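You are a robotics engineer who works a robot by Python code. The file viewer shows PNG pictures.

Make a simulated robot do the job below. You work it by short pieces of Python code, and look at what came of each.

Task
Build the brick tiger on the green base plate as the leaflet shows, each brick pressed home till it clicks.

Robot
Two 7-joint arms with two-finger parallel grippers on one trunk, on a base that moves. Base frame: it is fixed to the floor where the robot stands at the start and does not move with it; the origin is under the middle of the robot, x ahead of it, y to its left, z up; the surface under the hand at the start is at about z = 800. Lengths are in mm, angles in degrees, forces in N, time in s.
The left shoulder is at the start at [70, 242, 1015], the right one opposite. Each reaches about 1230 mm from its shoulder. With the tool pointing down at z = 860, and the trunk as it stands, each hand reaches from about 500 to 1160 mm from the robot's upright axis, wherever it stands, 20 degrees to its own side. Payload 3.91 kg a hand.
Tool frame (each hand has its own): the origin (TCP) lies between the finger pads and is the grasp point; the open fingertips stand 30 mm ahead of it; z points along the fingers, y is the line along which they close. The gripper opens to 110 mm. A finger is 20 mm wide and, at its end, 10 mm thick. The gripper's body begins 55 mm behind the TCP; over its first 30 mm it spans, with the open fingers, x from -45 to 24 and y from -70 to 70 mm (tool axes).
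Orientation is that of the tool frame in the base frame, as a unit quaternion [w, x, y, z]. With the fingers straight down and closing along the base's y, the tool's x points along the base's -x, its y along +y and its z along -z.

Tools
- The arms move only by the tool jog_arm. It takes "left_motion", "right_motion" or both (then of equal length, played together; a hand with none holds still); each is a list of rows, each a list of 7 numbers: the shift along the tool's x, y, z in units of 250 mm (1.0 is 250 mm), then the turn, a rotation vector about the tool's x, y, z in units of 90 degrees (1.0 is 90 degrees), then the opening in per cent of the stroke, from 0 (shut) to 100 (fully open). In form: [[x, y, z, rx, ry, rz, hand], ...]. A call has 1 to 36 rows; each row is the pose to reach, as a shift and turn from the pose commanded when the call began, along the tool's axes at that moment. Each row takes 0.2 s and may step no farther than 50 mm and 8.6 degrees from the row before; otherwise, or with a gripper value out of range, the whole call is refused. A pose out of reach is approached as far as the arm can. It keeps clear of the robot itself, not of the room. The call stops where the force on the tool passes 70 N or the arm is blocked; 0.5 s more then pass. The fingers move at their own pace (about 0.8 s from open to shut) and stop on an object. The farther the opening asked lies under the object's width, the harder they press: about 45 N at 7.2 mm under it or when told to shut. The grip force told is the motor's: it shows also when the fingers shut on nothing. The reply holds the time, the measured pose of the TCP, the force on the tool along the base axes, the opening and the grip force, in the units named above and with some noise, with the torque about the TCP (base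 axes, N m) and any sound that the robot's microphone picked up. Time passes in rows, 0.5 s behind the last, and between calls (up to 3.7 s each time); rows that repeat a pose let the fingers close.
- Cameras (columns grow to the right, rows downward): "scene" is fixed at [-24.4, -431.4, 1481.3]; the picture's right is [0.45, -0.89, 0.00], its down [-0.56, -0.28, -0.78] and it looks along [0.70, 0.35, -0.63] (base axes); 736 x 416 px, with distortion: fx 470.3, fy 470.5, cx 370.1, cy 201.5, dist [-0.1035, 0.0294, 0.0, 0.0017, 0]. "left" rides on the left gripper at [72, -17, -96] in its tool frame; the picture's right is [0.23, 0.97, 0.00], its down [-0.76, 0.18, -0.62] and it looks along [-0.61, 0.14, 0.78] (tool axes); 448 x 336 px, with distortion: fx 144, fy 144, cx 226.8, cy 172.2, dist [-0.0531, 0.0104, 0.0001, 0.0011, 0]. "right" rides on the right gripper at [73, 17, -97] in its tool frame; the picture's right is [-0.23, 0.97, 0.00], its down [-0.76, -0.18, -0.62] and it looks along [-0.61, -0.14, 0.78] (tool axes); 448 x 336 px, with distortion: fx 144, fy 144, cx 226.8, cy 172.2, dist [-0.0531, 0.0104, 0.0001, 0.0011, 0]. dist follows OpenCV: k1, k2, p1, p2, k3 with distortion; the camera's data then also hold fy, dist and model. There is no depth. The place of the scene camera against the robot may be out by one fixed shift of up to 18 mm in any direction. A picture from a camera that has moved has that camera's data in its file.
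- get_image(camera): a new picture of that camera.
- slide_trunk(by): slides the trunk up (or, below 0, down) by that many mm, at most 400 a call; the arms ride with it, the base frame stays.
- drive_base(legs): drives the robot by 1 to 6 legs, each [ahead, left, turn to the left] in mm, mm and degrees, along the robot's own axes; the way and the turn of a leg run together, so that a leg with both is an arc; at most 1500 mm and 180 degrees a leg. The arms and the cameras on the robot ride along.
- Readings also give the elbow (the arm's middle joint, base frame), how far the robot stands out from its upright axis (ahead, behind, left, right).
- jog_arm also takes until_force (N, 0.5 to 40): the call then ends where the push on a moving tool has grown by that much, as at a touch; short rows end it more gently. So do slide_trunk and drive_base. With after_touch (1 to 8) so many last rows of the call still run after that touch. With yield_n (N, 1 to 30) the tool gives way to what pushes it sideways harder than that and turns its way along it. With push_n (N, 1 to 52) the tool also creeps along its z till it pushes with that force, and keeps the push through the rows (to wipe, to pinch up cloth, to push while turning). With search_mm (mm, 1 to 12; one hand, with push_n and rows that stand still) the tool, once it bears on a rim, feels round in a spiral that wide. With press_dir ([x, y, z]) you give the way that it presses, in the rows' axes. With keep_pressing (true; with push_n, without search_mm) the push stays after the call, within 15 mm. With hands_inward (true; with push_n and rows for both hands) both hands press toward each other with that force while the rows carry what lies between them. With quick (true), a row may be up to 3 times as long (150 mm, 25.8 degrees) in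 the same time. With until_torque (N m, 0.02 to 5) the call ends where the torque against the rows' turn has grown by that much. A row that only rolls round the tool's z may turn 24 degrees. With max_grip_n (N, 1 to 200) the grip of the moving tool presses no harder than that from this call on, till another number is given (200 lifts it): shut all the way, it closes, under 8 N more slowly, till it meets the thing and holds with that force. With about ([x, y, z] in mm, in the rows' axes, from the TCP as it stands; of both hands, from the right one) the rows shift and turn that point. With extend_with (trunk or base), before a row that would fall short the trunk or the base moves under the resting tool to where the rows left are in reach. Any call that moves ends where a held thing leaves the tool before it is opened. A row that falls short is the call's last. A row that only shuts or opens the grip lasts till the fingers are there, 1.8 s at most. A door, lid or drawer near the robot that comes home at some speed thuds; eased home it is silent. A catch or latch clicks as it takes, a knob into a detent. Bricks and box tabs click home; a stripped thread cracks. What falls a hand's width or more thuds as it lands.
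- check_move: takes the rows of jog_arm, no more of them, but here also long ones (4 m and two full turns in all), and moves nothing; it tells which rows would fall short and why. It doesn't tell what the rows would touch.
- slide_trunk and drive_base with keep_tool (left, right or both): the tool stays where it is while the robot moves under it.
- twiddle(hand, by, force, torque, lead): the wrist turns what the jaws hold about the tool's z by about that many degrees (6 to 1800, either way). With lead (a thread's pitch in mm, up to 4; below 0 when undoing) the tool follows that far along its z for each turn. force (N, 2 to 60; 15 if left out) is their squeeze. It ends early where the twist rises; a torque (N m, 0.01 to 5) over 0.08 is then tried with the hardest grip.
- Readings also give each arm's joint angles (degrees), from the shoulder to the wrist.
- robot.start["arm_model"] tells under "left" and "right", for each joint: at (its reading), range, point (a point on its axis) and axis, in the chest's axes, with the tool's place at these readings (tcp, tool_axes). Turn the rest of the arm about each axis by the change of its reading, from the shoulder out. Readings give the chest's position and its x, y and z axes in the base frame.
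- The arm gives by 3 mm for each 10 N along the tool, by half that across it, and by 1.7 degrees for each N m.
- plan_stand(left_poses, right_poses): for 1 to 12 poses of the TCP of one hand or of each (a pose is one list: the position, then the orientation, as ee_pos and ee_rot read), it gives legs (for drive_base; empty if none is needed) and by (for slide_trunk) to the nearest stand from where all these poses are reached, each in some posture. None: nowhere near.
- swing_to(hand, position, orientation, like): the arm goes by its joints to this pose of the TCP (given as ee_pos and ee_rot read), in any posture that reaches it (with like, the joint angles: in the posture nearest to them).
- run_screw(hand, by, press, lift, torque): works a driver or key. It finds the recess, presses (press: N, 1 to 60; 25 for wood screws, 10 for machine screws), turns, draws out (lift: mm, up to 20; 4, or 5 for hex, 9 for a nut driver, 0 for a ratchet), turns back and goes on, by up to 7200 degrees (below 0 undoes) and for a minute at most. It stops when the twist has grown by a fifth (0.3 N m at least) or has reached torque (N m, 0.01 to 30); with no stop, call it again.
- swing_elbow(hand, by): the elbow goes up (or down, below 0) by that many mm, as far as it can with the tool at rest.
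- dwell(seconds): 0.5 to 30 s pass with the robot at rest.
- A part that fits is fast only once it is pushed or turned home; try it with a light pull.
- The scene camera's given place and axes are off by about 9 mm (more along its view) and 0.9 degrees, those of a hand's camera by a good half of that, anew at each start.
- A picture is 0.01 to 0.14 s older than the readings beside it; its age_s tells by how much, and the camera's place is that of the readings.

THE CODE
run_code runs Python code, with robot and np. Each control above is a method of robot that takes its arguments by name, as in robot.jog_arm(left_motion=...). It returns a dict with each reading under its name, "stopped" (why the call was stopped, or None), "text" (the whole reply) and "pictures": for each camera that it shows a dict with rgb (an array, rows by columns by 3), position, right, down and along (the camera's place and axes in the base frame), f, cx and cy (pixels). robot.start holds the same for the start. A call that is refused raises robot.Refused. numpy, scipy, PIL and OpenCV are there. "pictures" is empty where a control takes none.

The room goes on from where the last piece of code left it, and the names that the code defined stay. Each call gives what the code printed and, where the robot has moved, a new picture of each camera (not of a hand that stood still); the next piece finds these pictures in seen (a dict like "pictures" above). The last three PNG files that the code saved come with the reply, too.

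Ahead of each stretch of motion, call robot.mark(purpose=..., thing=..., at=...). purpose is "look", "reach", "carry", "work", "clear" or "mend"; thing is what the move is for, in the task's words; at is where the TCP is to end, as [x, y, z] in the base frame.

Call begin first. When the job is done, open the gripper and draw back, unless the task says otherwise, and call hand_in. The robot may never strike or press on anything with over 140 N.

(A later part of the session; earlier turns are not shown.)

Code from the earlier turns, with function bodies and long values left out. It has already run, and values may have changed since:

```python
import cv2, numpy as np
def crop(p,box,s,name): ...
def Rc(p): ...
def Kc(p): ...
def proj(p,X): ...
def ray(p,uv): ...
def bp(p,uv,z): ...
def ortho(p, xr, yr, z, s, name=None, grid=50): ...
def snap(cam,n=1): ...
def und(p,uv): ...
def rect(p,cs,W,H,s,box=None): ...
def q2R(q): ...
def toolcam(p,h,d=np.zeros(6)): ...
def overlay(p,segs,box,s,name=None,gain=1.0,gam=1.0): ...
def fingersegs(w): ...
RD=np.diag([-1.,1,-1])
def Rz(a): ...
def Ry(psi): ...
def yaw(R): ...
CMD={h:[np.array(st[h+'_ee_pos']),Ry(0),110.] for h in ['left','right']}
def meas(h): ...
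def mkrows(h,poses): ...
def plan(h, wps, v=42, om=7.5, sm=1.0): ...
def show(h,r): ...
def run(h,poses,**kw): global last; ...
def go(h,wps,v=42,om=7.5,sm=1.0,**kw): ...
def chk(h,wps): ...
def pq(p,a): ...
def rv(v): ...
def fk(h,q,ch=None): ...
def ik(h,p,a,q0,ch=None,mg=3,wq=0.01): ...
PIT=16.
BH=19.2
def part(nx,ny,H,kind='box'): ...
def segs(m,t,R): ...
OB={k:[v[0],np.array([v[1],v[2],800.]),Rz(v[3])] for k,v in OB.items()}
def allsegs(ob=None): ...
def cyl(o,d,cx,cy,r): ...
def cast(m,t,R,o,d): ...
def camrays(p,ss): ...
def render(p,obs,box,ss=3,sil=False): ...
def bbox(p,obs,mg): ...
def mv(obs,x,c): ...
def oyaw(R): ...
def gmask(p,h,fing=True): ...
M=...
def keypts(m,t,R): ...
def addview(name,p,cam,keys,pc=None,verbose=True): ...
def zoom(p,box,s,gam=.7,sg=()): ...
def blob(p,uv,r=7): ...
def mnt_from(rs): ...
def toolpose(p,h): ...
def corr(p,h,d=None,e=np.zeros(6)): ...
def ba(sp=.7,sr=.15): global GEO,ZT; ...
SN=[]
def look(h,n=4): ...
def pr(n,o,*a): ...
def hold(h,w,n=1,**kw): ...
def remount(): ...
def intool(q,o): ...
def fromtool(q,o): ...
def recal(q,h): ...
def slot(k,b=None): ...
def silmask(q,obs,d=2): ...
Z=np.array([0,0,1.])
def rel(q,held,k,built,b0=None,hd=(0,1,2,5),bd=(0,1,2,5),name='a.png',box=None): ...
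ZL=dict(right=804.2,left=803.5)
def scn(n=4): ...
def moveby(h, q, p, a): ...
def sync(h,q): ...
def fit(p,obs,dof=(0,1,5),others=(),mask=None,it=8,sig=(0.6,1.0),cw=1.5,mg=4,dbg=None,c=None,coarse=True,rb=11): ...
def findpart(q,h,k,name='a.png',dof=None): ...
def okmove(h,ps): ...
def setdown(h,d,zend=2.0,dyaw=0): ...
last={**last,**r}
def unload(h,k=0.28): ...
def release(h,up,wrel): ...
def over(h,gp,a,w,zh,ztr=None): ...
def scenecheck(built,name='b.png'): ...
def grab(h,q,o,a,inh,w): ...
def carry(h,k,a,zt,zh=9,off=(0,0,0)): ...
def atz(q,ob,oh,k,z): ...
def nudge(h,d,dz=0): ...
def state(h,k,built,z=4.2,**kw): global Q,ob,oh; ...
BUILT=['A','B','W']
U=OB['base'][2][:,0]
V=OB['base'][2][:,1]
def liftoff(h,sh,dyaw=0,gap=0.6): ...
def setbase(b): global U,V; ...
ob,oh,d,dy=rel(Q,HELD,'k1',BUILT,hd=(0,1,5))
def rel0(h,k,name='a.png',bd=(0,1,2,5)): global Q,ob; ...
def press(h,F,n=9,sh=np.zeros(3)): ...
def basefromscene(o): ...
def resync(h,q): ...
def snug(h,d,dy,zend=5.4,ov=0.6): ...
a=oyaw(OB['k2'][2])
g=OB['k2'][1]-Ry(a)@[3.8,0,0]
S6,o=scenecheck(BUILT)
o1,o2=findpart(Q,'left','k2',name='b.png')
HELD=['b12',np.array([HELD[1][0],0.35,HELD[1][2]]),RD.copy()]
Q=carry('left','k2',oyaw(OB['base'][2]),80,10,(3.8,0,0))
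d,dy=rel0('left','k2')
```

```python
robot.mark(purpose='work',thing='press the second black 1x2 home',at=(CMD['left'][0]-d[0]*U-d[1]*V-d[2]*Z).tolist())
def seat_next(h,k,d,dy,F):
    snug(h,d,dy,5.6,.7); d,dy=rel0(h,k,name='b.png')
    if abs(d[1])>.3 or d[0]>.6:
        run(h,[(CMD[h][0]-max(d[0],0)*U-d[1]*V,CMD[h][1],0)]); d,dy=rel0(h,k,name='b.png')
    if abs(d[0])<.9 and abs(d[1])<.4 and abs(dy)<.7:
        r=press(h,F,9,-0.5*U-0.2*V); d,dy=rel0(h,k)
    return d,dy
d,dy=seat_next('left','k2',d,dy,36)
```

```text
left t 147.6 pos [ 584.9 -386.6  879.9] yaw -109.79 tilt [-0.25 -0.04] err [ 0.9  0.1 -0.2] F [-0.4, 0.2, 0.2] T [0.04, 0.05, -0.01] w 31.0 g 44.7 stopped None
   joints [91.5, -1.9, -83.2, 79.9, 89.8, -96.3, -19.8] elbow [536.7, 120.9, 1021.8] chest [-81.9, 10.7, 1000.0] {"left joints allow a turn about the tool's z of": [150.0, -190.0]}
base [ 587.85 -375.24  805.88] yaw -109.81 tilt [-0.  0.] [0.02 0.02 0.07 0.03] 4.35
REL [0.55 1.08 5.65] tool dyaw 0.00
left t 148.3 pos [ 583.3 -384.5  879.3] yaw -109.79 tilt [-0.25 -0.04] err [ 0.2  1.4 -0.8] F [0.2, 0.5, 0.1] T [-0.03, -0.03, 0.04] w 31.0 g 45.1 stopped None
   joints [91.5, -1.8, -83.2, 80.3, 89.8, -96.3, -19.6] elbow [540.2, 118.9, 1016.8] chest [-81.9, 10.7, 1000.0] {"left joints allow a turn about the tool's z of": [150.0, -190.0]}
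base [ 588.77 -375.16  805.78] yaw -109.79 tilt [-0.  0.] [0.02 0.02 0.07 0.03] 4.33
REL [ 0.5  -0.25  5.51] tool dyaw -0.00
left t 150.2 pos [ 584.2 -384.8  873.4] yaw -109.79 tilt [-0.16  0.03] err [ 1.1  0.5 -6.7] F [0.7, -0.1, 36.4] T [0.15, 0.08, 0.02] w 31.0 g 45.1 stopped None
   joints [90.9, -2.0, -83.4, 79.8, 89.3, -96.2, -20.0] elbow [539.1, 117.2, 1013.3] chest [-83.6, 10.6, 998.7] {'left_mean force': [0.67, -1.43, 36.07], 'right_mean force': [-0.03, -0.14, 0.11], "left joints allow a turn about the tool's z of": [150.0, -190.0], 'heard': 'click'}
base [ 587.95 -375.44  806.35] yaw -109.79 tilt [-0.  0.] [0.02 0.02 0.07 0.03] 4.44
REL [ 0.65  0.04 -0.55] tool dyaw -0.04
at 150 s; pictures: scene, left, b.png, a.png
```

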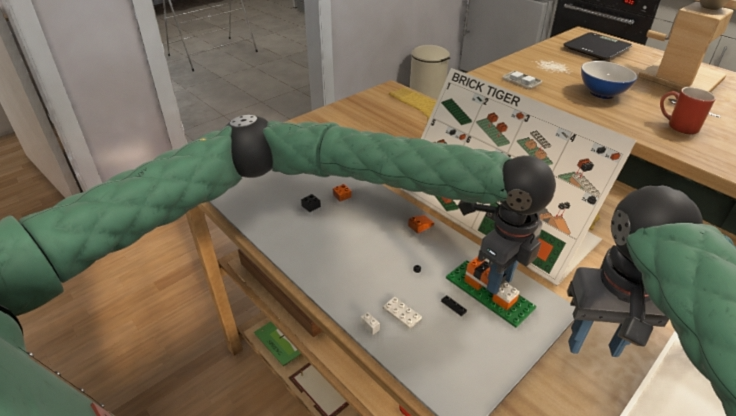

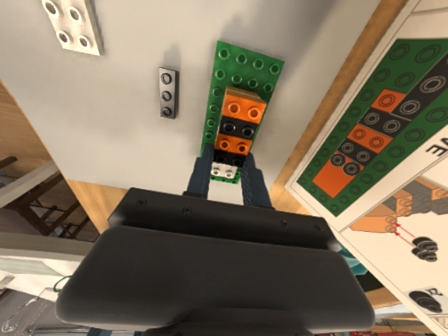

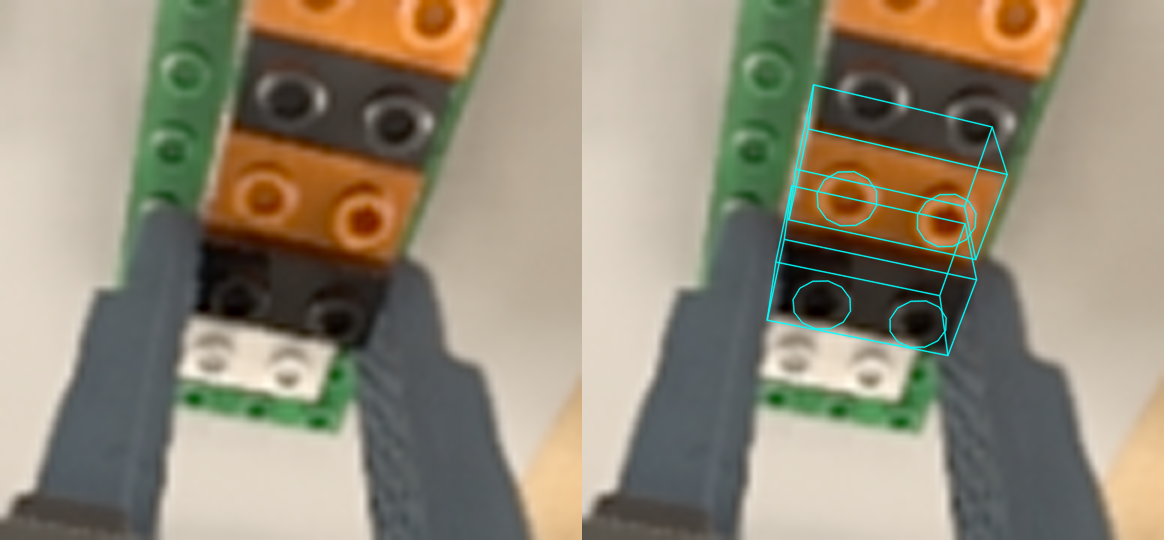

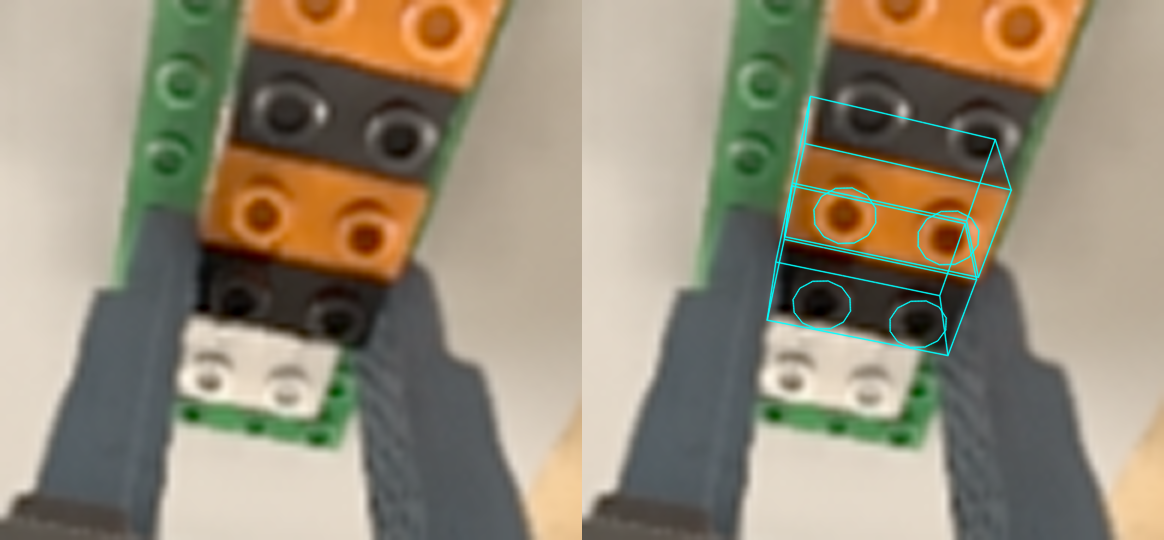

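```python
setbase(ob[0]); BUILT.append('k2')
robot.mark(purpose='clear',thing='black 1x2 brick',at=(meas('left')[0]+36*Z).tolist())
release('left',36,42)
OB['C']=['b22',np.array([716.8,14.3,805]),Rz(-120)]
a=-120; g=OB['C'][1]
robot.mark(purpose='reach',thing='orange 2x2 brick (neck)',at=[g[0],g[1],843])
over('left',g,a,44,869)
Q=look('left'); print(Q['tp']); ZL['left']=805.3; o1,o2=findpart(Q,'left','C')
S6,o=scenecheck(BUILT); basefromscene(o)
```

```text
left t 152.2 pos [ 583.3 -385.   906.8] yaw -109.70 tilt [0. 0.] err [-0.9 -0.2 -2.6] F [0.2, -0.1, -0.3] T [0.0, 0.0, 0.0] w 41.8 g 0.1 stopped None
   joints [92.6, -2.1, -81.3, 79.6, 90.6, -98.5, -19.8] elbow [541.7, 115.8, 1027.7] chest [-82.6, 11.1, 999.2] {"left joints allow a turn about the tool's z of": [150.0, -190.0]}
left t 155.6 pos [714.5  13.  870. ] yaw -119.84 tilt [0. 0.] err [-2.3 -1.3  1. ] F [-0.1, 0.4, 0.3] T [0.03, -0.01, 0.03] w 44.8 g 0.1 stopped None
   joints [89.3, 36.4, -81.2, 98.9, 90.4, -97.9, -49.4] elbow [506.7, 470.4, 994.2] chest [-82.5, 13.6, 992.6] {"left joints allow a turn about the tool's z of": [120.0, -220.0]}
[714.36561648  12.90787888 870.16774961]
C [714.89  12.81 805.3 ] yaw -120.05 tilt [-0.  0.] [0.05 0.05 0.17] 3.12 intool [ 0.13  0.42 64.87]
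 free z [714.91  12.89 805.43] yaw -120.04 tilt [-0.  0.] [0.05 0.06 0.43 0.17] 3.12 intool [ 0.2   0.4  64.74]
scene base [ 590.31 -373.83  803.86] yaw -109.80 tilt [-0.  0.] [0.04 0.04 0.05] 3.7
at 156 s; pictures: scene, left, a.png, b.png
```

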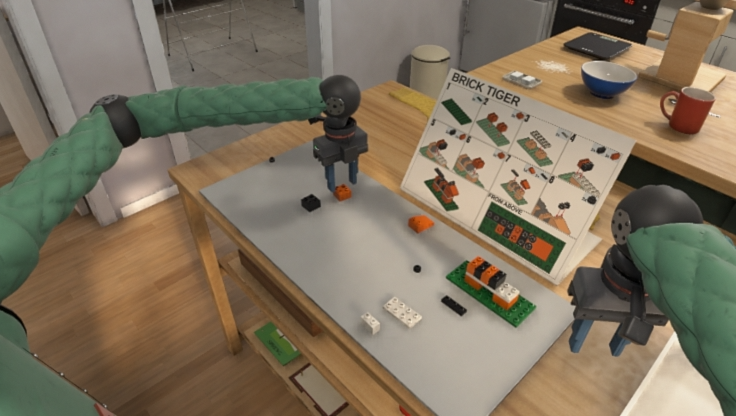

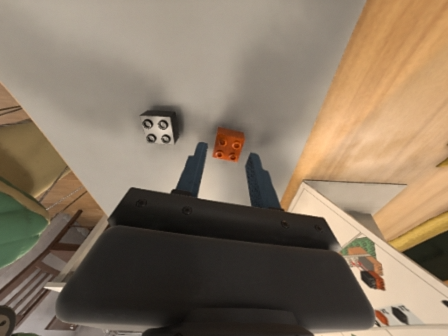

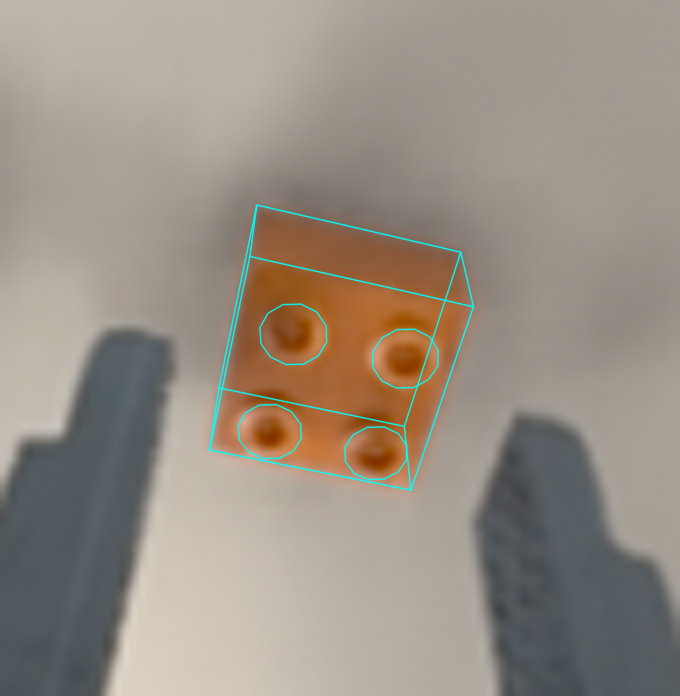

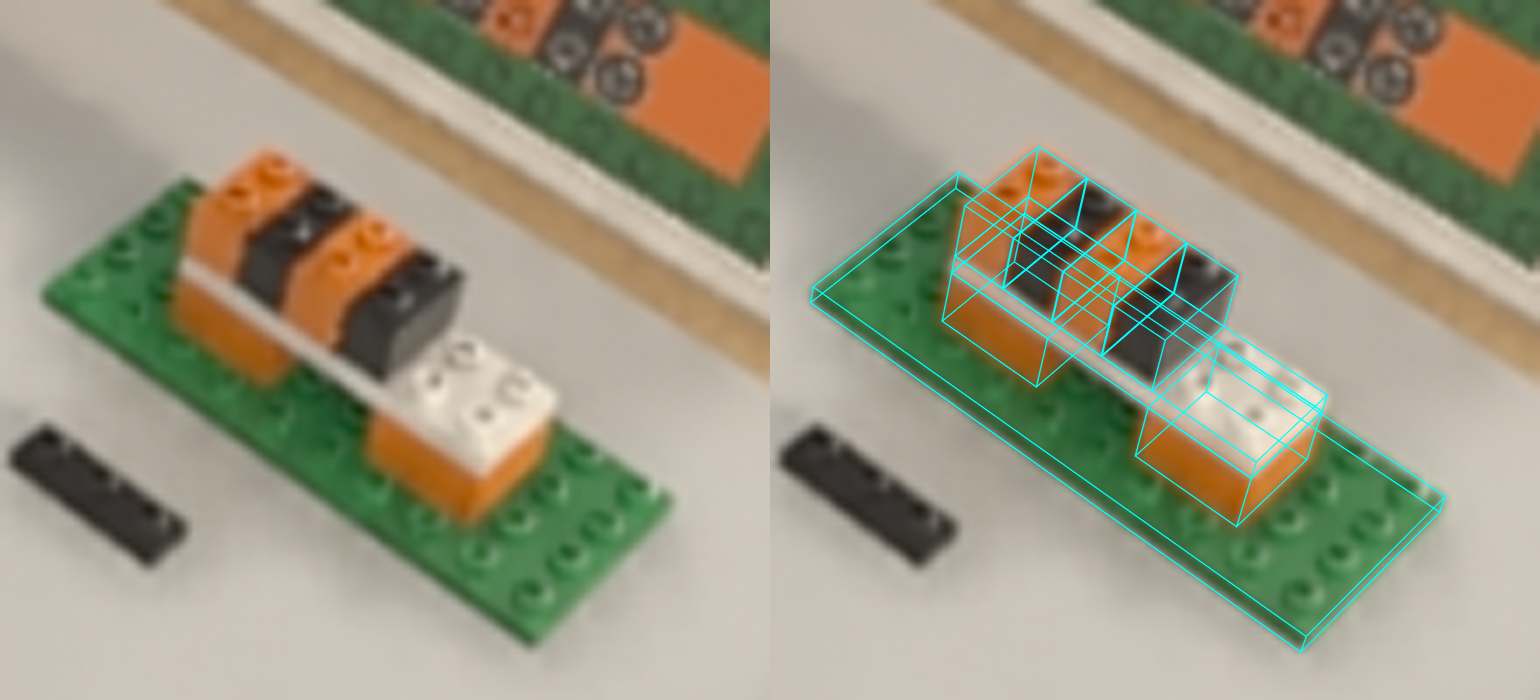

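```python
OB['C']=o2
grab('left',Q,o2,-120.05,(0,0.35,38),44)
Q=look('left'); QG=Q; resync('left',Q); print(Q['tp']); ZL['left']=805.2+(Q['tp'][2]-CMD['left'][0][2]); o1,o2=findpart(Q,'left','C',name='b.png'); HELD=intool(Q,o1); findpart(Q,'left','x1',name=None); ZL['left']=805.3
HELD=['b22',np.array([HELD[1][0],0.35,HELD[1][2]]),RD.copy()]
assert 28<last['left_gripper_width']<33
robot.mark(purpose='carry',thing='orange 2x2 brick (neck)',at=(slot('C')[1]+38*Z).tolist())
Q=carry('left','C',oyaw(OB['base'][2]),80,10,(3.8,0,0))
d,dy=rel0('left','C')
```

```text
left t 157.2 pos [716.1  14.9 843.2] yaw -119.84 tilt [0.04 0.16] err [-0.9  0.4  0.9] F [0.6, 0.1, 1.0] T [-0.04, -0.01, -0.04] w 30.4 g 45.0 stopped None
   joints [87.6, 36.6, -81.8, 99.1, 88.9, -96.6, -49.6] elbow [509.2, 473.5, 978.7] chest [-82.6, 13.6, 992.6] {"left joints allow a turn about the tool's z of": [120.0, -220.0]}
[716.31927681  14.16624866 843.1084377 ]
C [716.13  13.13 805.15] yaw -120.60 tilt [-0.  0.] [0.09 0.09 0.33] 4.69 intool [-0.98  0.37 37.95]
 free z [716.09  12.72 804.58] yaw -120.67 tilt [-0.  0.] [0.1  0.1  0.6  0.33] 4.7 intool [-1.36  0.55 38.53]
x1 [648.68  55.54 805.15] yaw -20.72 tilt [-0.  0.] [0.03 0.03 0.12] 5.2 intool [  2.13 -79.23  38.01]
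 free z [648.28  55.37 804.52] yaw -20.71 tilt [-0.  0.] [0.03 0.03 0.25 0.12] 5.25 intool [  1.78 -79.5   38.64]
left t 162.0 pos [ 576.8 -406.9  884.8] yaw -109.95 tilt [0.25 0.04] err [-0.2 -0.5 -0.6] F [0.4, -0.3, 0.6] T [-0.02, 0.03, 0.01] w 30.4 g 44.5 stopped None
   joints [92.2, -4.2, -83.0, 77.8, 90.3, -96.9, -19.8] elbow [533.0, 98.4, 1017.6] chest [-81.9, 9.7, 993.9] {"left joints allow a turn about the tool's z of": [150.0, -190.0]}
[ 576.9255868  -406.68411451  883.61299408]
base [ 587.85 -373.82  805.38] yaw -109.92 tilt [-0.  0.] [0.02 0.02 0.07 0.03] 3.87
REL [3.52 1.2  8.28] tool dyaw -0.26
at 162 s; pictures: scene, left, b.png, a.png
```

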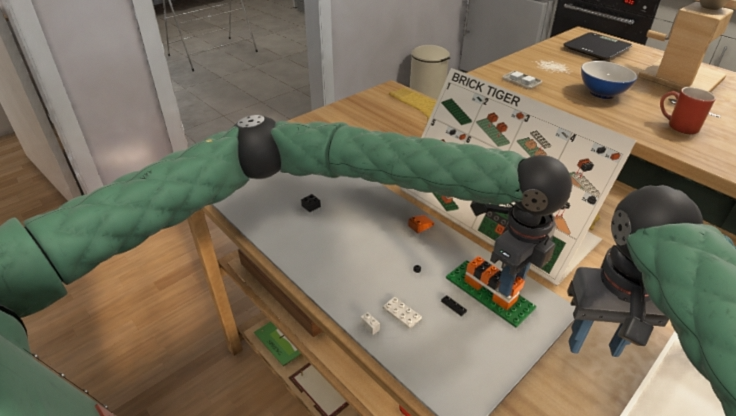

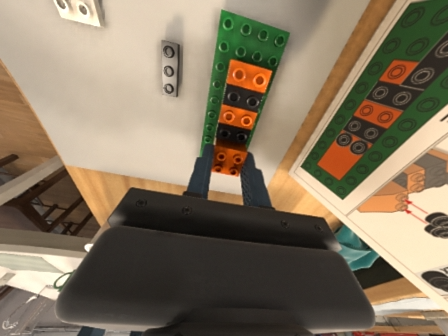

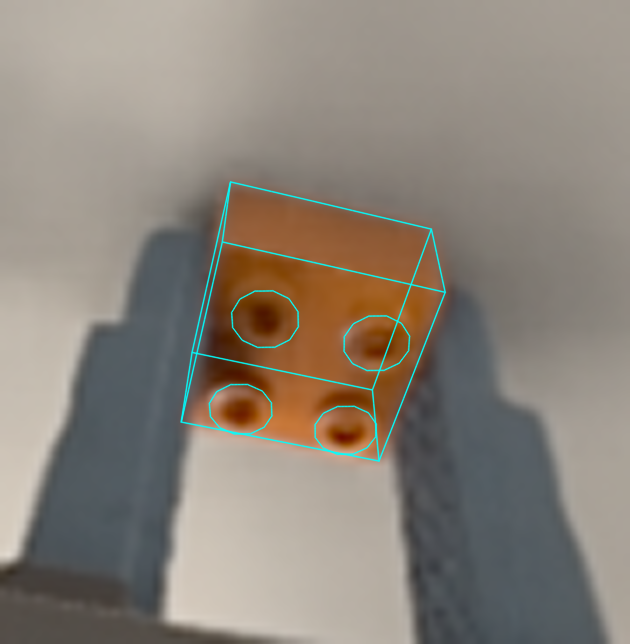

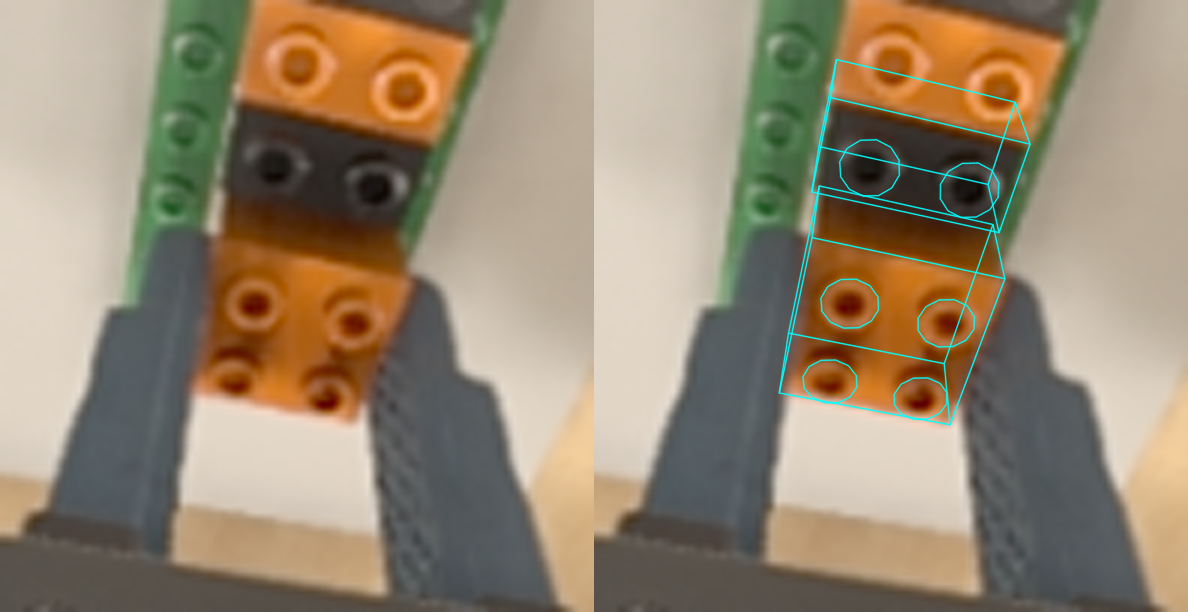

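```python
robot.mark(purpose='work',thing='press the neck brick home',at=(CMD['left'][0]-d[0]*U-d[1]*V-d[2]*Z).tolist())
d,dy=seat_next('left','C',d,dy,42)
```

```text
left t 163.0 pos [ 577.  -403.2  881.1] yaw -109.54 tilt [0.12 0.23] err [-0.3 -1.1 -1.6] F [-0.3, -0.5, 0.5] T [-0.02, -0.01, -0.01] w 30.4 g 45.1 stopped None
   joints [92.0, -3.7, -83.0, 78.3, 90.2, -96.9, -19.2] elbow [533.9, 99.3, 1017.3] chest [-81.9, 9.6, 993.9] {"left joints allow a turn about the tool's z of": [150.0, -190.0]}
base [ 588.81 -372.53  806.72] yaw -109.70 tilt [-0.  0.] [0.02 0.02 0.07 0.03] 3.93
REL [ 0.63 -0.21  5.57] tool dyaw 0.05
left t 163.3 pos [ 577.1 -403.1  881.1] yaw -109.54 tilt [0.09 0.07] err [-0.6 -1.6 -1.6] F [0.7, -0.5, -0.4] T [-0.01, -0.05, 0.0] w 30.4 g 44.9 stopped None
   joints [92.0, -3.7, -83.0, 78.4, 90.2, -96.9, -19.2] elbow [533.9, 99.3, 1017.3] chest [-81.9, 9.7, 993.9] {"left joints allow a turn about the tool's z of": [150.0, -190.0]}
base [ 588.69 -372.54  806.75] yaw -109.70 tilt [-0.  0.] [0.02 0.02 0.07 0.03] 3.88
REL [ 0.54 -0.12  5.57] tool dyaw 0.05
left t 165.3 pos [ 578.9 -401.7  875.1] yaw -109.54 tilt [-0.09 -0.07] err [ 1.2 -0.7 -7.6] F [1.0, -0.7, 42.1] T [0.17, 0.09, 0.05] w 30.4 g 44.9 stopped None
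   joints [91.2, -3.8, -83.2, 78.0, 89.5, -96.5, -19.6] elbow [534.1, 97.2, 1010.8] chest [-84.6, 10.7, 994.7] {'left_mean force': [1.72, -2.05, 42.33], 'right_mean force': [0.02, -0.11, 0.22], "left joints allow a turn about the tool's z of": [150.0, -190.0], 'heard': 'click'}
base [ 589.54 -371.53  806.05] yaw -109.60 tilt [-0.  0.] [0.02 0.02 0.07 0.03] 4.08
REL [ 0.86 -0.04 -2.01] tool dyaw -0.00
at 165 s; pictures: scene, left, b.png, a.png
```

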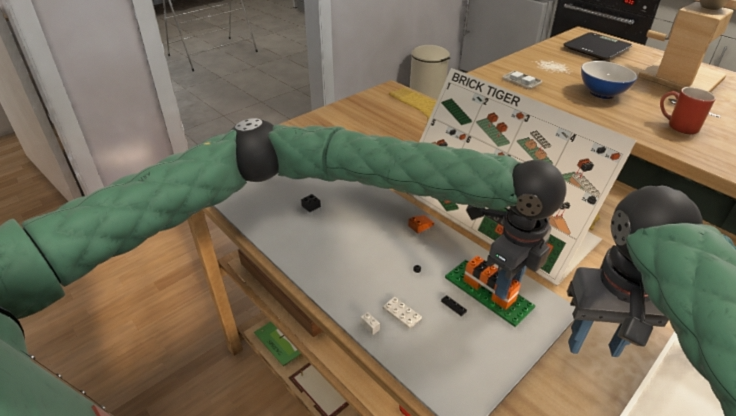

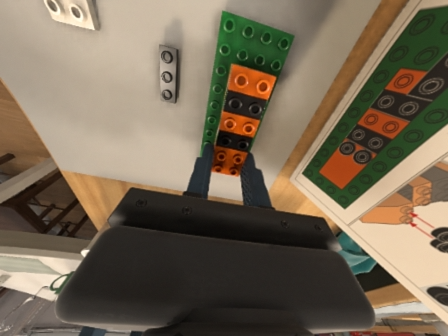

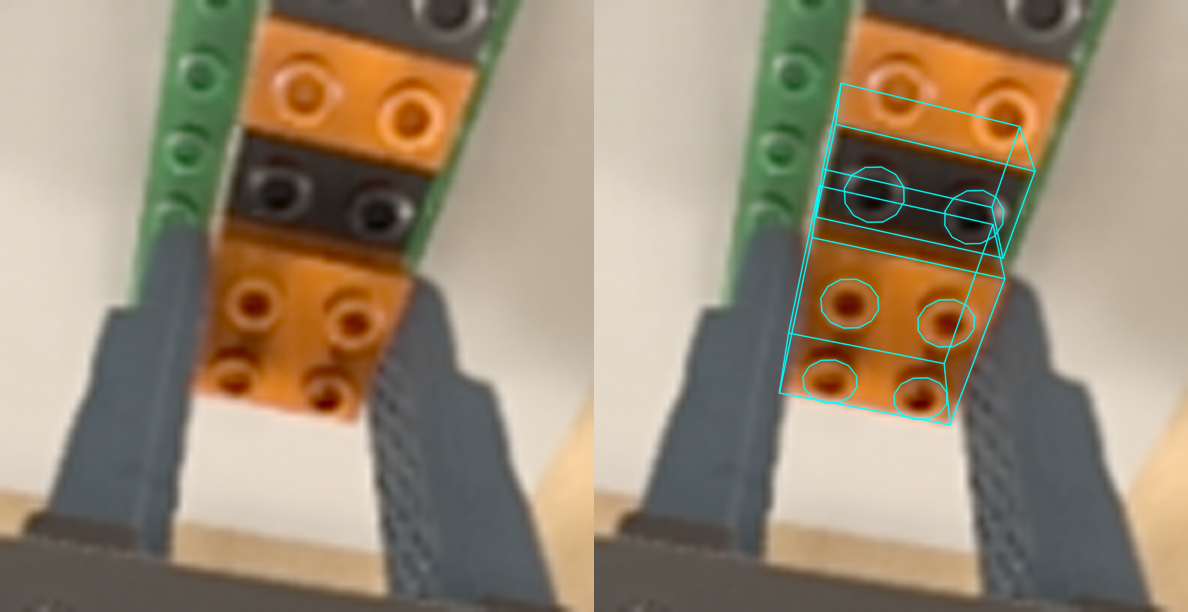

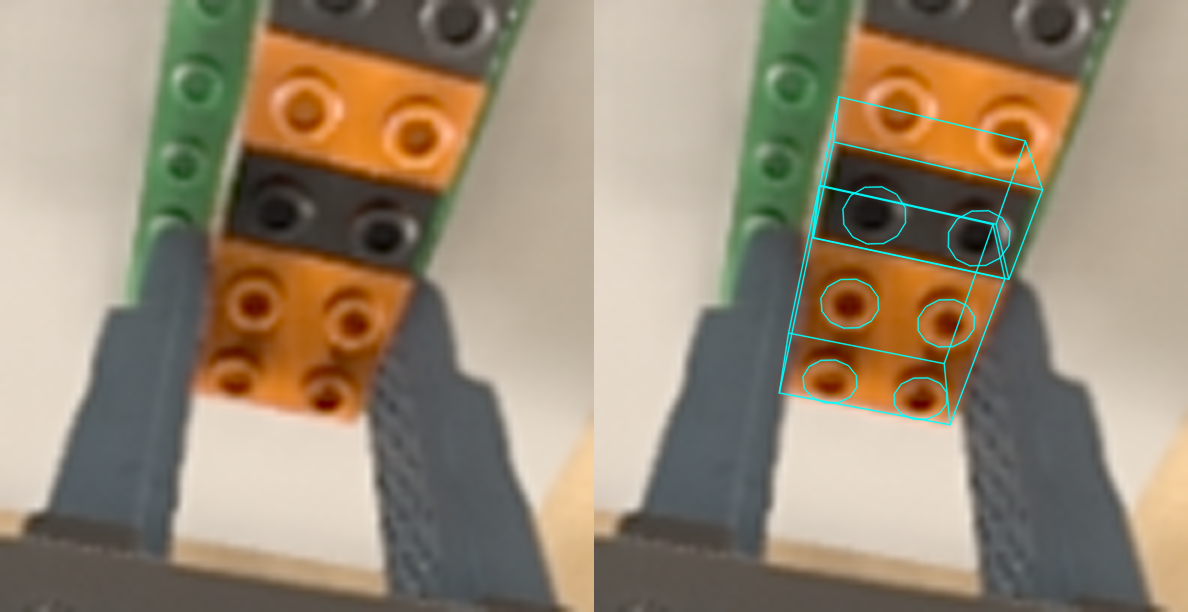

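```python
setbase(ob[0]); BUILT.append('C')
for i,(h,p) in enumerate(SN): print(i,h,p['rd']['time_s'],p['rd'][h+'_ee_pos'],end=' | ')
def bytime(t):
    h,p=min(SN,key=lambda s:abs(s[1]['rd']['time_s']-t)); q=corr(p,h); q['raw']=p; q['mask']=gmask(p,h); return q
print()
for t,n,b in [(163.3,7,(588.7,-372.5)),(165.3,8,(589.5,-371.5)),(162,7,(587.9,-373.8)),(150.2,7,(588,-375.4)),(148.3,6,(588.8,-375.2)),(133.7,6,(588,-376.4))]:
    q=bytime(t); b0=['base',np.r_[b,806],Rz(-109.75)]; mk=q['mask']|silmask(q,[fromtool(q,HELD)])
    o,x,sd,e=fit(q,[slot(k,b0) for k in ['base']+BUILT[:n]],range(6),mask=mk,coarse=False,it=10); pr(str(t),o[0],sd,e,'up in tool',np.degrees(q['tR'].T@o[0][2][:,2])[:2].round(2))
    if t in(163.3,165.3):
        for grp in ([0],[4,5,6,7]):
            o2,x,sd,e=fit(q,[o[j] for j in grp],(0,1,2),others=[o[j] for j in range(len(o)) if j not in grp],mask=mk,coarse=False); print('   ',grp,(b0[2].T@x[:3]).round(2),sd)
```

```text
0 right 4.7 [472.0, -443.4, 881.0] | 1 right 6.7 [474.1, -443.8, 843.8] | 2 right 0.0 [617.3, -435.1, 1109.5] | 3 left 0.0 [772.0, 215.8, 1086.6] | 4 right 1.7 [459.2, -501.2, 1108.3] | 5 left 1.7 [705.1, 122.0, 1085.6] | 6 right 9.0 [579.9, -410.2, 861.8] | 7 right 26.8 [580.9, -413.6, 850.0] | 8 right 30.9 [356.7, -400.3, 867.5] | 9 right 32.7 [354.1, -401.4, 844.2] | 10 right 35.6 [596.3, -349.5, 859.6] | 11 right 36.4 [595.7, -351.3, 857.2] | 12 right 38.7 [595.5, -350.4, 853.9] | 13 right 49.1 [596.5, -350.3, 850.1] | 14 left 56.7 [717.5, -81.6, 858.5] | 15 left 58.6 [716.9, -85.9, 839.0] | 16 left 60.0 [716.0, -84.8, 840.0] | 17 left 63.9 [586.8, -381.2, 872.9] | 18 left 64.7 [586.1, -381.8, 867.6] | 19 left 66.9 [585.7, -381.4, 862.1] | 20 left 73.6 [711.4, 149.9, 873.3] | 21 left 75.4 [711.8, 145.0, 840.5] | 22 left 79.2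 [599.5, -343.5, 887.0] | 23 left 80.1 [599.2, -343.1, 878.9] | 24 left 80.3 [599.2, -343.2, 878.8] | 25 left 97.2 [599.1, -342.2, 879.1] | 26 left 99.0 [599.4, -342.2, 879.0] | 27 left 100.8 [599.5, -342.2, 878.8] | 28 left 101.9 [599.9, -341.9, 877.6] | 29 left 103.0 [598.8, -341.3, 873.1] | 30 left 107.7 [597.5, 20.6, 868.2] | 31 left 109.5 [598.1, 20.5, 842.9] | 32 left 113.2 [592.8, -364.7, 884.8] | 33 left 113.8 [592.6, -361.1, 879.7] | 34 left 116.3 [593.7, -359.6, 875.2] | 35 left 122.9 [799.1, 231.8, 866.9] | 36 left 124.9 [804.0, 228.4, 842.3] | 37 left 130.4 [588.3, -375.5, 886.3] | 38 left 130.4 [588.3, -375.5, 886.3] | 39 left 131.1 [588.1, -374.4, 878.6] | 40 left 131.8 [587.4, -372.8, 880.0] | 41 left 133.7 [588.4, -372.6, 873.6] | 42 left 140.2 [692.0, 208.8, 868.1] | 43 left 141.9 [691.8, 208.0, 840.9] | 44 left 146.8 [582.4, -391.0, 884.1] | 45 left 146.8 [582.4, -391.0, 884.1] | 46 left 147.6 [584.9, -386.6, 879.9] | 47 left 148.3 [583.3, -384.5, 879.3] | 48 left 150.2 [584.2, -384.8, 873.4] | 49 left 155.6 [714.5, 13.0, 870.0] | 50 left 157.2 [716.1, 14.9, 843.2] | 51 left 162.0 [576.8, -406.9, 884.8] | 52 left 162.0 [576.8, -406.9, 884.8] | 53 left 163.0 [577.0, -403.2, 881.1] | 54 left 163.3 [577.1, -403.1, 881.1] | 55 left 165.3 [578.9, -401.7, 875.1] | 
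163.3 [ 588.72 -372.41  806.43] yaw -109.66 tilt [0.31 0.01] [0.02 0.02 0.07 0.03 0.04 0.03] 3.81 up in tool [-0.16 -0.05]
    [0] [-0.05  0.04 -0.38] [0.02 0.03 0.09]
    [4, 5, 6, 7] [-0.01 -0.06  0.29] [0.02 0.02 0.13]
165.3 [ 589.67 -371.35  805.71] yaw -109.55 tilt [ 0.38 -0.24] [0.02 0.02 0.07 0.03 0.04 0.03] 3.93 up in tool [-0.4   0.04]
    [0] [-0.05  0.03 -0.29] [0.02 0.03 0.09]
    [4, 5, 6, 7] [-0.03 -0.03  0.17] [0.02 0.02 0.12]
162 [ 587.9  -373.6   805.08] yaw -109.89 tilt [ 0.37 -0.02] [0.02 0.02 0.07 0.03 0.04 0.03] 3.84 up in tool [-0.23  0.01]
150.2 [ 588.04 -375.12  806.17] yaw -109.70 tilt [ 0.57 -0.05] [0.03 0.02 0.08 0.04 0.05 0.03] 4.08 up in tool [-0.65  0.24]
148.3 [ 588.84 -374.83  805.45] yaw -109.68 tilt [0.65 0.06] [0.03 0.03 0.09 0.04 0.05 0.03] 3.86 up in tool [-0.79  0.33]
133.7 [ 588.08 -376.09  804.91] yaw -109.93 tilt [ 0.44 -0.04] [0.03 0.02 0.08 0.04 0.06 0.03] 4.1 up in tool [-0.38  0.29]
at 165 s; pictures: none, as the robot has not moved
```

```python
for t,b in [(157.2,None),(162,(587.85,-373.82,805.38,-109.92)),(163.3,(588.69,-372.54,806.75,-109.7)),(165.3,(589.54,-371.53,806.05,-109.6))]:
    q=bytime(t); oth=[] if b is None else [slot(k,['base',np.array(b[:3]),Rz(b[3])]) for k in ['base']+BUILT[:7]]
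    for dof in [(0,1,5),(0,1,2,5),range(6)]:
        o,x,sd,e=fit(q,[fromtool(q,HELD)],dof,others=oth,mask=q['mask'],coarse=False,it=12); pr(str(t),o[0],sd,e,intool(q,o[0])[1].round(2))
```

```text
157.2 [716.12  13.13 805.15] yaw -120.64 tilt [0.01 0.04] [0.09 0.09 0.34] 4.69 [-0.99  0.37 37.95]
157.2 [716.08  12.71 804.57] yaw -120.67 tilt [0.01 0.04] [0.1  0.1  0.6  0.33] 4.7 [-1.37  0.55 38.53]
157.2 [715.67  12.57 804.6 ] yaw -121.26 tilt [-0.72  1.71] [0.2  0.2  0.6  0.52 0.56 0.39] 4.67 [-1.7   0.26 38.51]
162 [ 577.11 -407.61  845.66] yaw -110.52 tilt [0.15 0.05] [0.08 0.06 0.27] 7.31 [-0.89  0.56 37.95]
162 [ 577.04 -408.15  844.83] yaw -110.57 tilt [0.15 0.05] [0.08 0.07 0.49 0.26] 7.27 [-1.42  0.68 38.78]
162 [ 576.85 -407.89  844.92] yaw -110.82 tilt [0.76 0.65] [0.2  0.22 0.67 0.49 0.53 0.32] 7.26 [-1.24  0.41 38.69]
163.3 [ 577.74 -403.14  844.33] yaw -110.24 tilt [0.18 0.12] [0.08 0.06 0.25] 7.34 [-0.95  0.48 37.95]
163.3 [ 577.69 -404.33  842.57] yaw -110.03 tilt [0.18 0.12] [0.09 0.07 0.51 0.26] 7.23 [-2.09  0.83 39.7 ]
163.3 [ 577.42 -402.75  844.09] yaw -110.61 tilt [1.71 1.02] [0.15 0.15 0.53 0.35 0.43 0.27] 7.05 [-0.69  0.04 38.19]
165.3 [ 578.87 -402.48  836.04] yaw -109.18 tilt [-0.01 -0.14] [0.09 0.07 0.28] 7.2 [-0.85  0.72 37.96]
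165.3 [ 578.74 -402.87  835.47] yaw -109.57 tilt [-0.01 -0.14] [0.09 0.09 0.57 0.28] 7.18 [-1.26  0.73 38.52]
165.3 [ 579.32 -403.09  835.22] yaw -108.88 tilt [ 0.07 -1.34] [0.2  0.24 0.74 0.53 0.51 0.32] 7.24 [-1.27  1.34 38.78]
at 165 s; pictures: none, as the robot has not moved
```

```python
ZL['left']=805.9
robot.mark(purpose='clear',thing='neck brick',at=(meas('left')[0]+36*Z).tolist())
release('left',36,42)
pr('S',OB['S']); a=oyaw(OB['S'][2]); g=OB['S'][1]+[-1,-1.5,0]-Ry(a)@[8,0,0]
robot.mark(purpose='reach',thing='orange slope (head)',at=[g[0],g[1],843])
over('left',g,a,44,869)
Q=look('left'); print(Q['tp']); o1,o2=findpart(Q,'left','S')
o,x,sd,e=fit(Q,[o2],(0,1,2,5),mask=Q['mask'],coarse=False,dbg='c.png')
S6,o=scenecheck(BUILT); basefromscene(o)
```

```text
left t 167.2 pos [ 577.9 -401.3  910.1] yaw -109.54 tilt [-0.07  0.09] err [-1.   0.4 -1. ] F [0.1, -0.1, 0.1] T [0.01, 0.0, 0.01] w 41.6 g 0.1 stopped None
   joints [92.9, -3.9, -81.0, 77.9, 90.7, -98.8, -19.4] elbow [535.5, 98.2, 1025.9] chest [-82.8, 9.9, 993.2] {"left joints allow a turn about the tool's z of": [150.0, -190.0]}
S [ 707.78 -186.51  803.86] yaw -25.26 tilt [-0.  0.]
left t 170.7 pos [ 712.4 -191.   867. ] yaw -25.43 tilt [ 0.06 -0.25] err [-1.6  0.4 -2. ] F [-0.4, 0.3, 0.3] T [0.02, 0.04, 0.01] w 44.8 g 0.1 stopped None
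   joints [90.1, 16.3, -82.4, 85.0, 88.8, -97.3, 51.4] elbow [553.8, 288.9, 998.0] chest [-82.7, 11.8, 993.9] {"left joints allow a turn about the tool's z of": [220.0, -120.0]}
[ 711.86089101 -190.95083878  867.85934886]
S [ 706.15 -187.24  805.9 ] yaw -25.54 tilt [-0.  0.] [0.06 0.05 0.15] 3.26 intool [ 6.78  0.83 61.96]
 free z [ 704.92 -187.15  808.44] yaw -25.32 tilt [-0.  0.] [0.05 0.06 0.36 0.14] 3.15 intool [ 7.93  0.39 59.41]
scene base [ 590.85 -371.93  803.86] yaw -109.58 tilt [-0.  0.] [0.03 0.03 0.04] 3.48
at 171 s; pictures: scene, left, a.png, c.png, b.png
```

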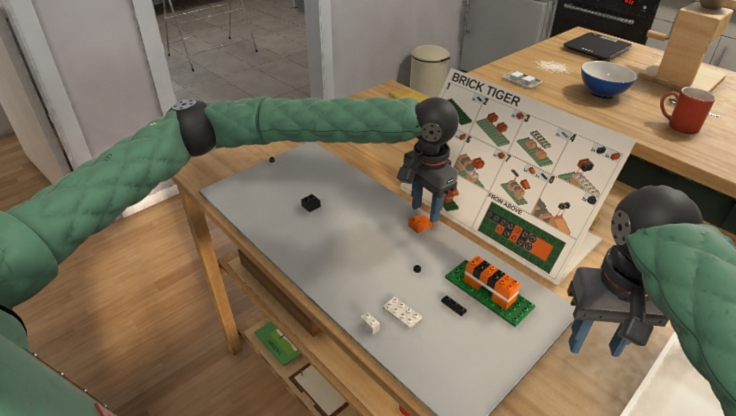

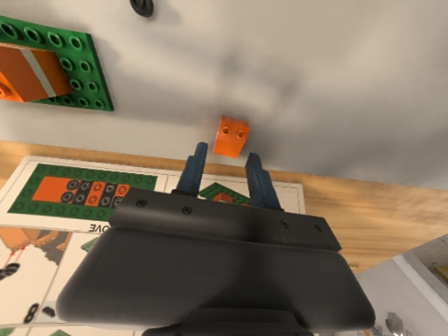

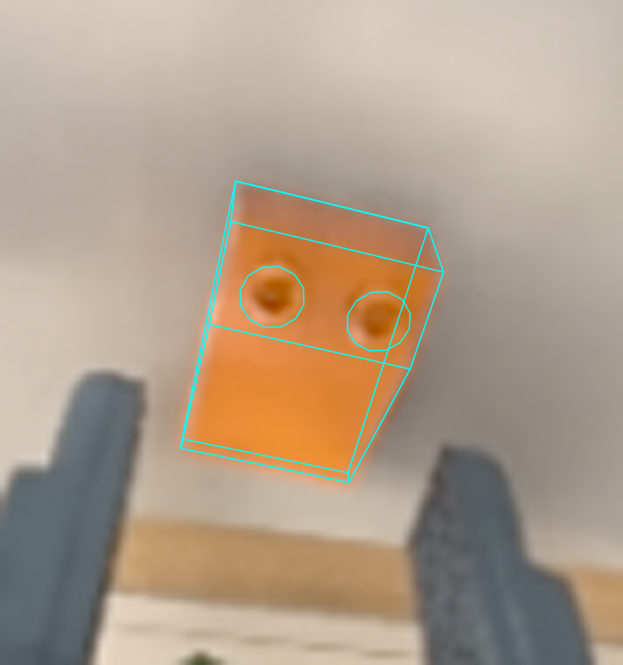

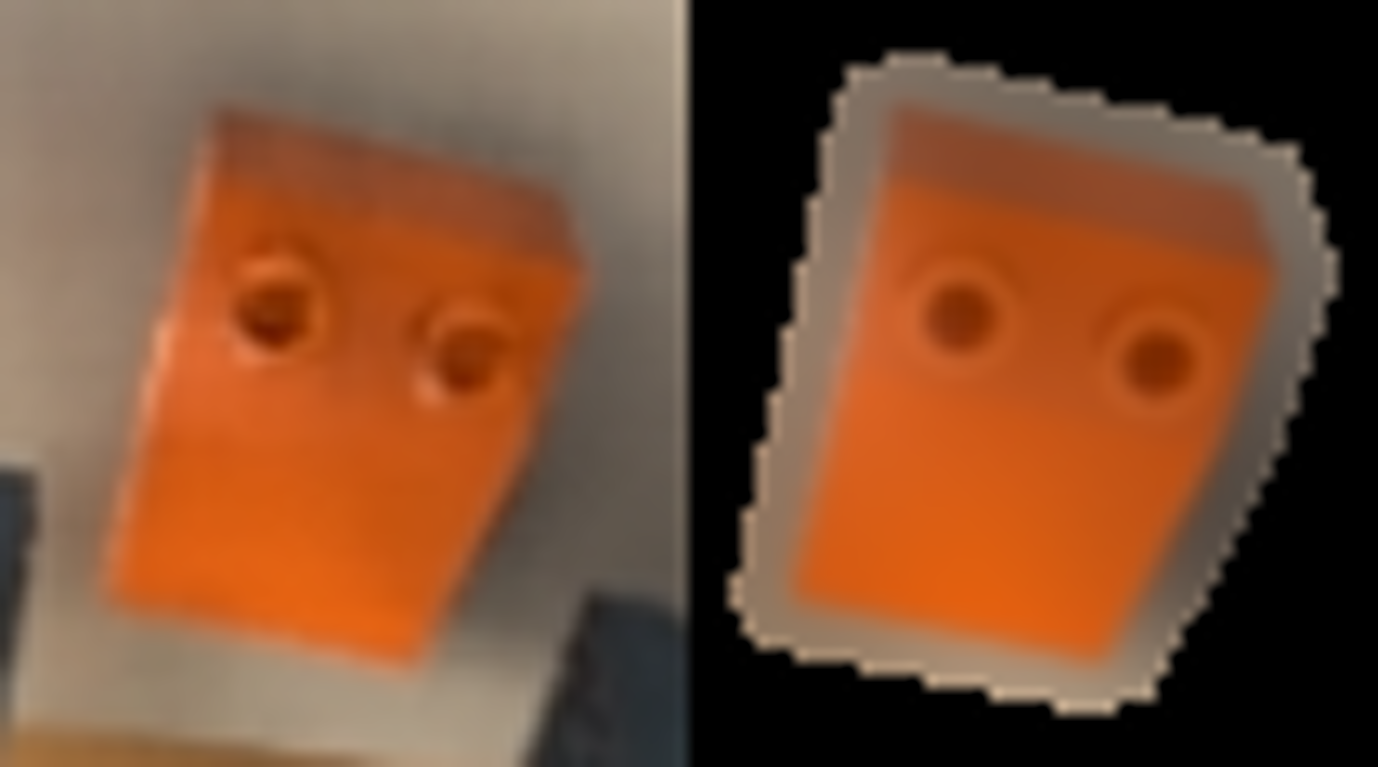

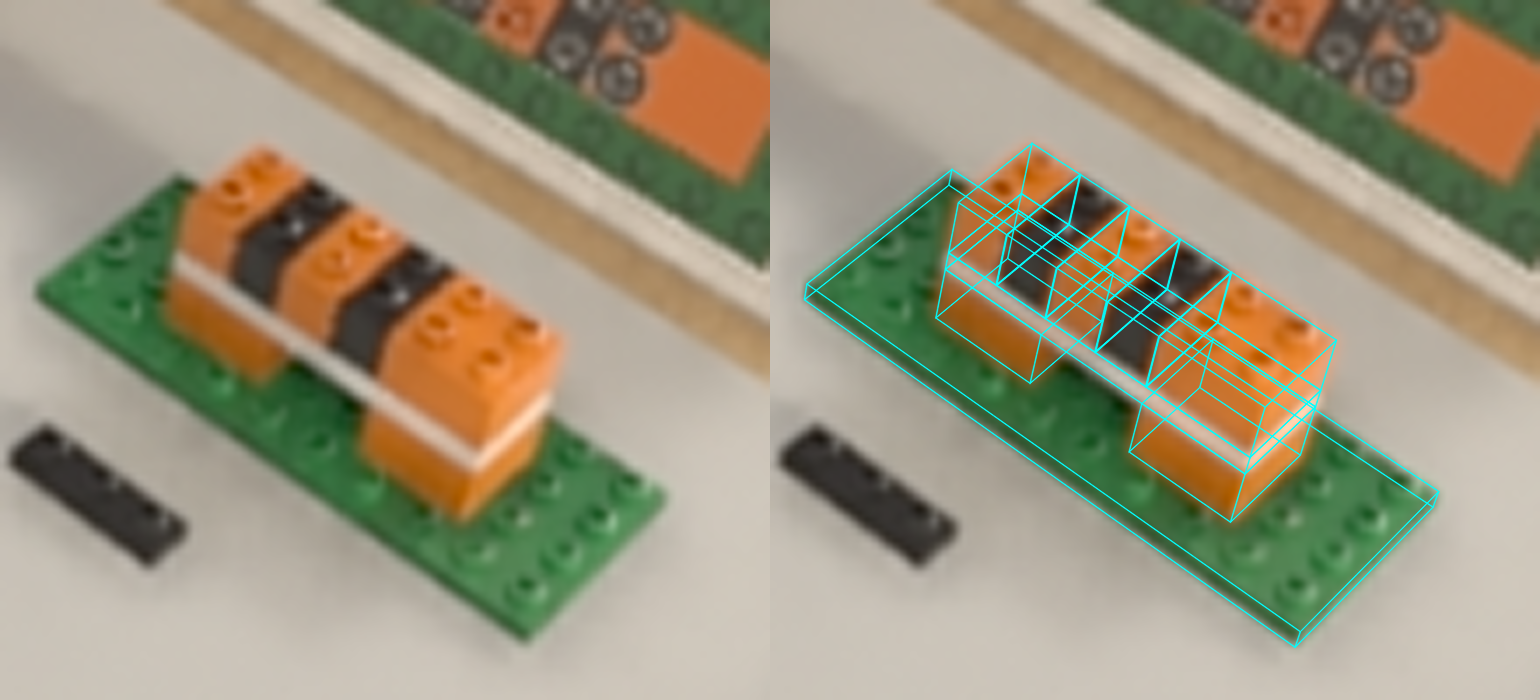

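```python
def setlip(lip):
    m=part(3,2,BH,'slope'); a=m['a']; x0=-a+PIT; n=np.array([BH-lip,0,a-x0]); n/=np.linalg.norm(n); m['pl'][-1]=(tuple(n),n@[x0,0,BH])
    m['ed']=[[[x,y,lip if abs(z-3.4)<1e-6 else z] for x,y,z in e] for e in m['ed']]; M['slope']=m
q8=bytime(49.1)
for lip in (2,3.4,5,6.4,8):
    setlip(lip); o,x,sd,e=fit(Q,[o2],(0,1,2,5),mask=Q['mask'],coarse=False); pr(str(lip),o[0],e)
    o,x,sd,e=fit(q8,[o1],(0,1,2,5),mask=q8['mask'],it=14); pr('   r',o[0],e)
setlip(3.4)
o,x,sd,e=fit(Q,[slot(k) for k in ['base']+BUILT],(0,1,2,5),mask=Q['mask'],it=12); pr('base',o[0],sd,e)
OB['S']=o1
grab('left',Q,o1,-25.4,(-8,0.35,37.5),44)
Q=look('left'); QG=Q; resync('left',Q); print(Q['tp']); o1,o2=findpart(Q,'left','S',name='b.png')
o,x,sd,e=fit(Q,[slot(k) for k in ['base']+BUILT],(0,1,2,5),mask=Q['mask'],it=12); pr('base',o[0],sd,e)
```

```text
2 [ 704.41 -187.18  810.27] yaw -24.95 tilt [-0.  0.] 3.38
   r [ 707.87 -186.23  806.23] yaw -24.82 tilt [-0.  0.] 4.31
3.4 [ 704.9  -187.14  808.48] yaw -25.30 tilt [-0.  0.] 3.16
   r [ 707.58 -186.5   806.47] yaw -24.88 tilt [-0.  0.] 3.91
5 [ 705.46 -187.11  806.54] yaw -25.74 tilt [-0.  0.] 2.93
   r [ 708.16 -185.9   805.85] yaw -25.27 tilt [-0.  0.] 3.27
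6.4 [ 706.12 -187.1   804.56] yaw -25.92 tilt [-0.  0.] 2.85
   r [ 709.05 -185.    804.9 ] yaw -25.83 tilt [-0.  0.] 2.81
8 [ 706.86 -187.09  802.3 ] yaw -26.20 tilt [-0.  0.] 2.91
   r [ 710.44 -183.62  803.45] yaw -26.59 tilt [-0.  0.] 2.98
base [ 589.02 -371.08  805.61] yaw -109.64 tilt [-0.  0.] [0.02 0.02 0.09 0.03] 3.44
left t 172.6 pos [ 700.  -184.1  843.3] yaw -25.43 tilt [ 0.2  -0.16] err [-0.9  0.5 -1.2] F [-0.5, 0.6, 0.1] T [0.01, 0.01, -0.01] w 30.4 g 45.0 stopped None
   joints [89.3, 17.5, -84.0, 87.7, 88.6, -95.6, 52.8] elbow [551.7, 302.1, 992.1] chest [-81.4, 12.0, 992.4] {"left joints allow a turn about the tool's z of": [220.0, -120.0]}
[ 699.62574145 -183.91431777  841.48092827]
S [ 706.47 -187.03  805.9 ] yaw -25.39 tilt [-0.  0.] [0.07 0.08 0.26] 3.72 intool [-7.57 -0.04 35.57]
 free z [ 705.58 -187.06  807.37] yaw -25.75 tilt [-0.  0.] [0.07 0.09 0.46 0.25] 3.67 intool [-6.78 -0.45 34.1 ]
base [ 590.11 -370.41  804.01] yaw -109.44 tilt [-0.  0.] [0.02 0.02 0.11 0.03] 3.42
at 173 s; pictures: scene, left, b.png
```

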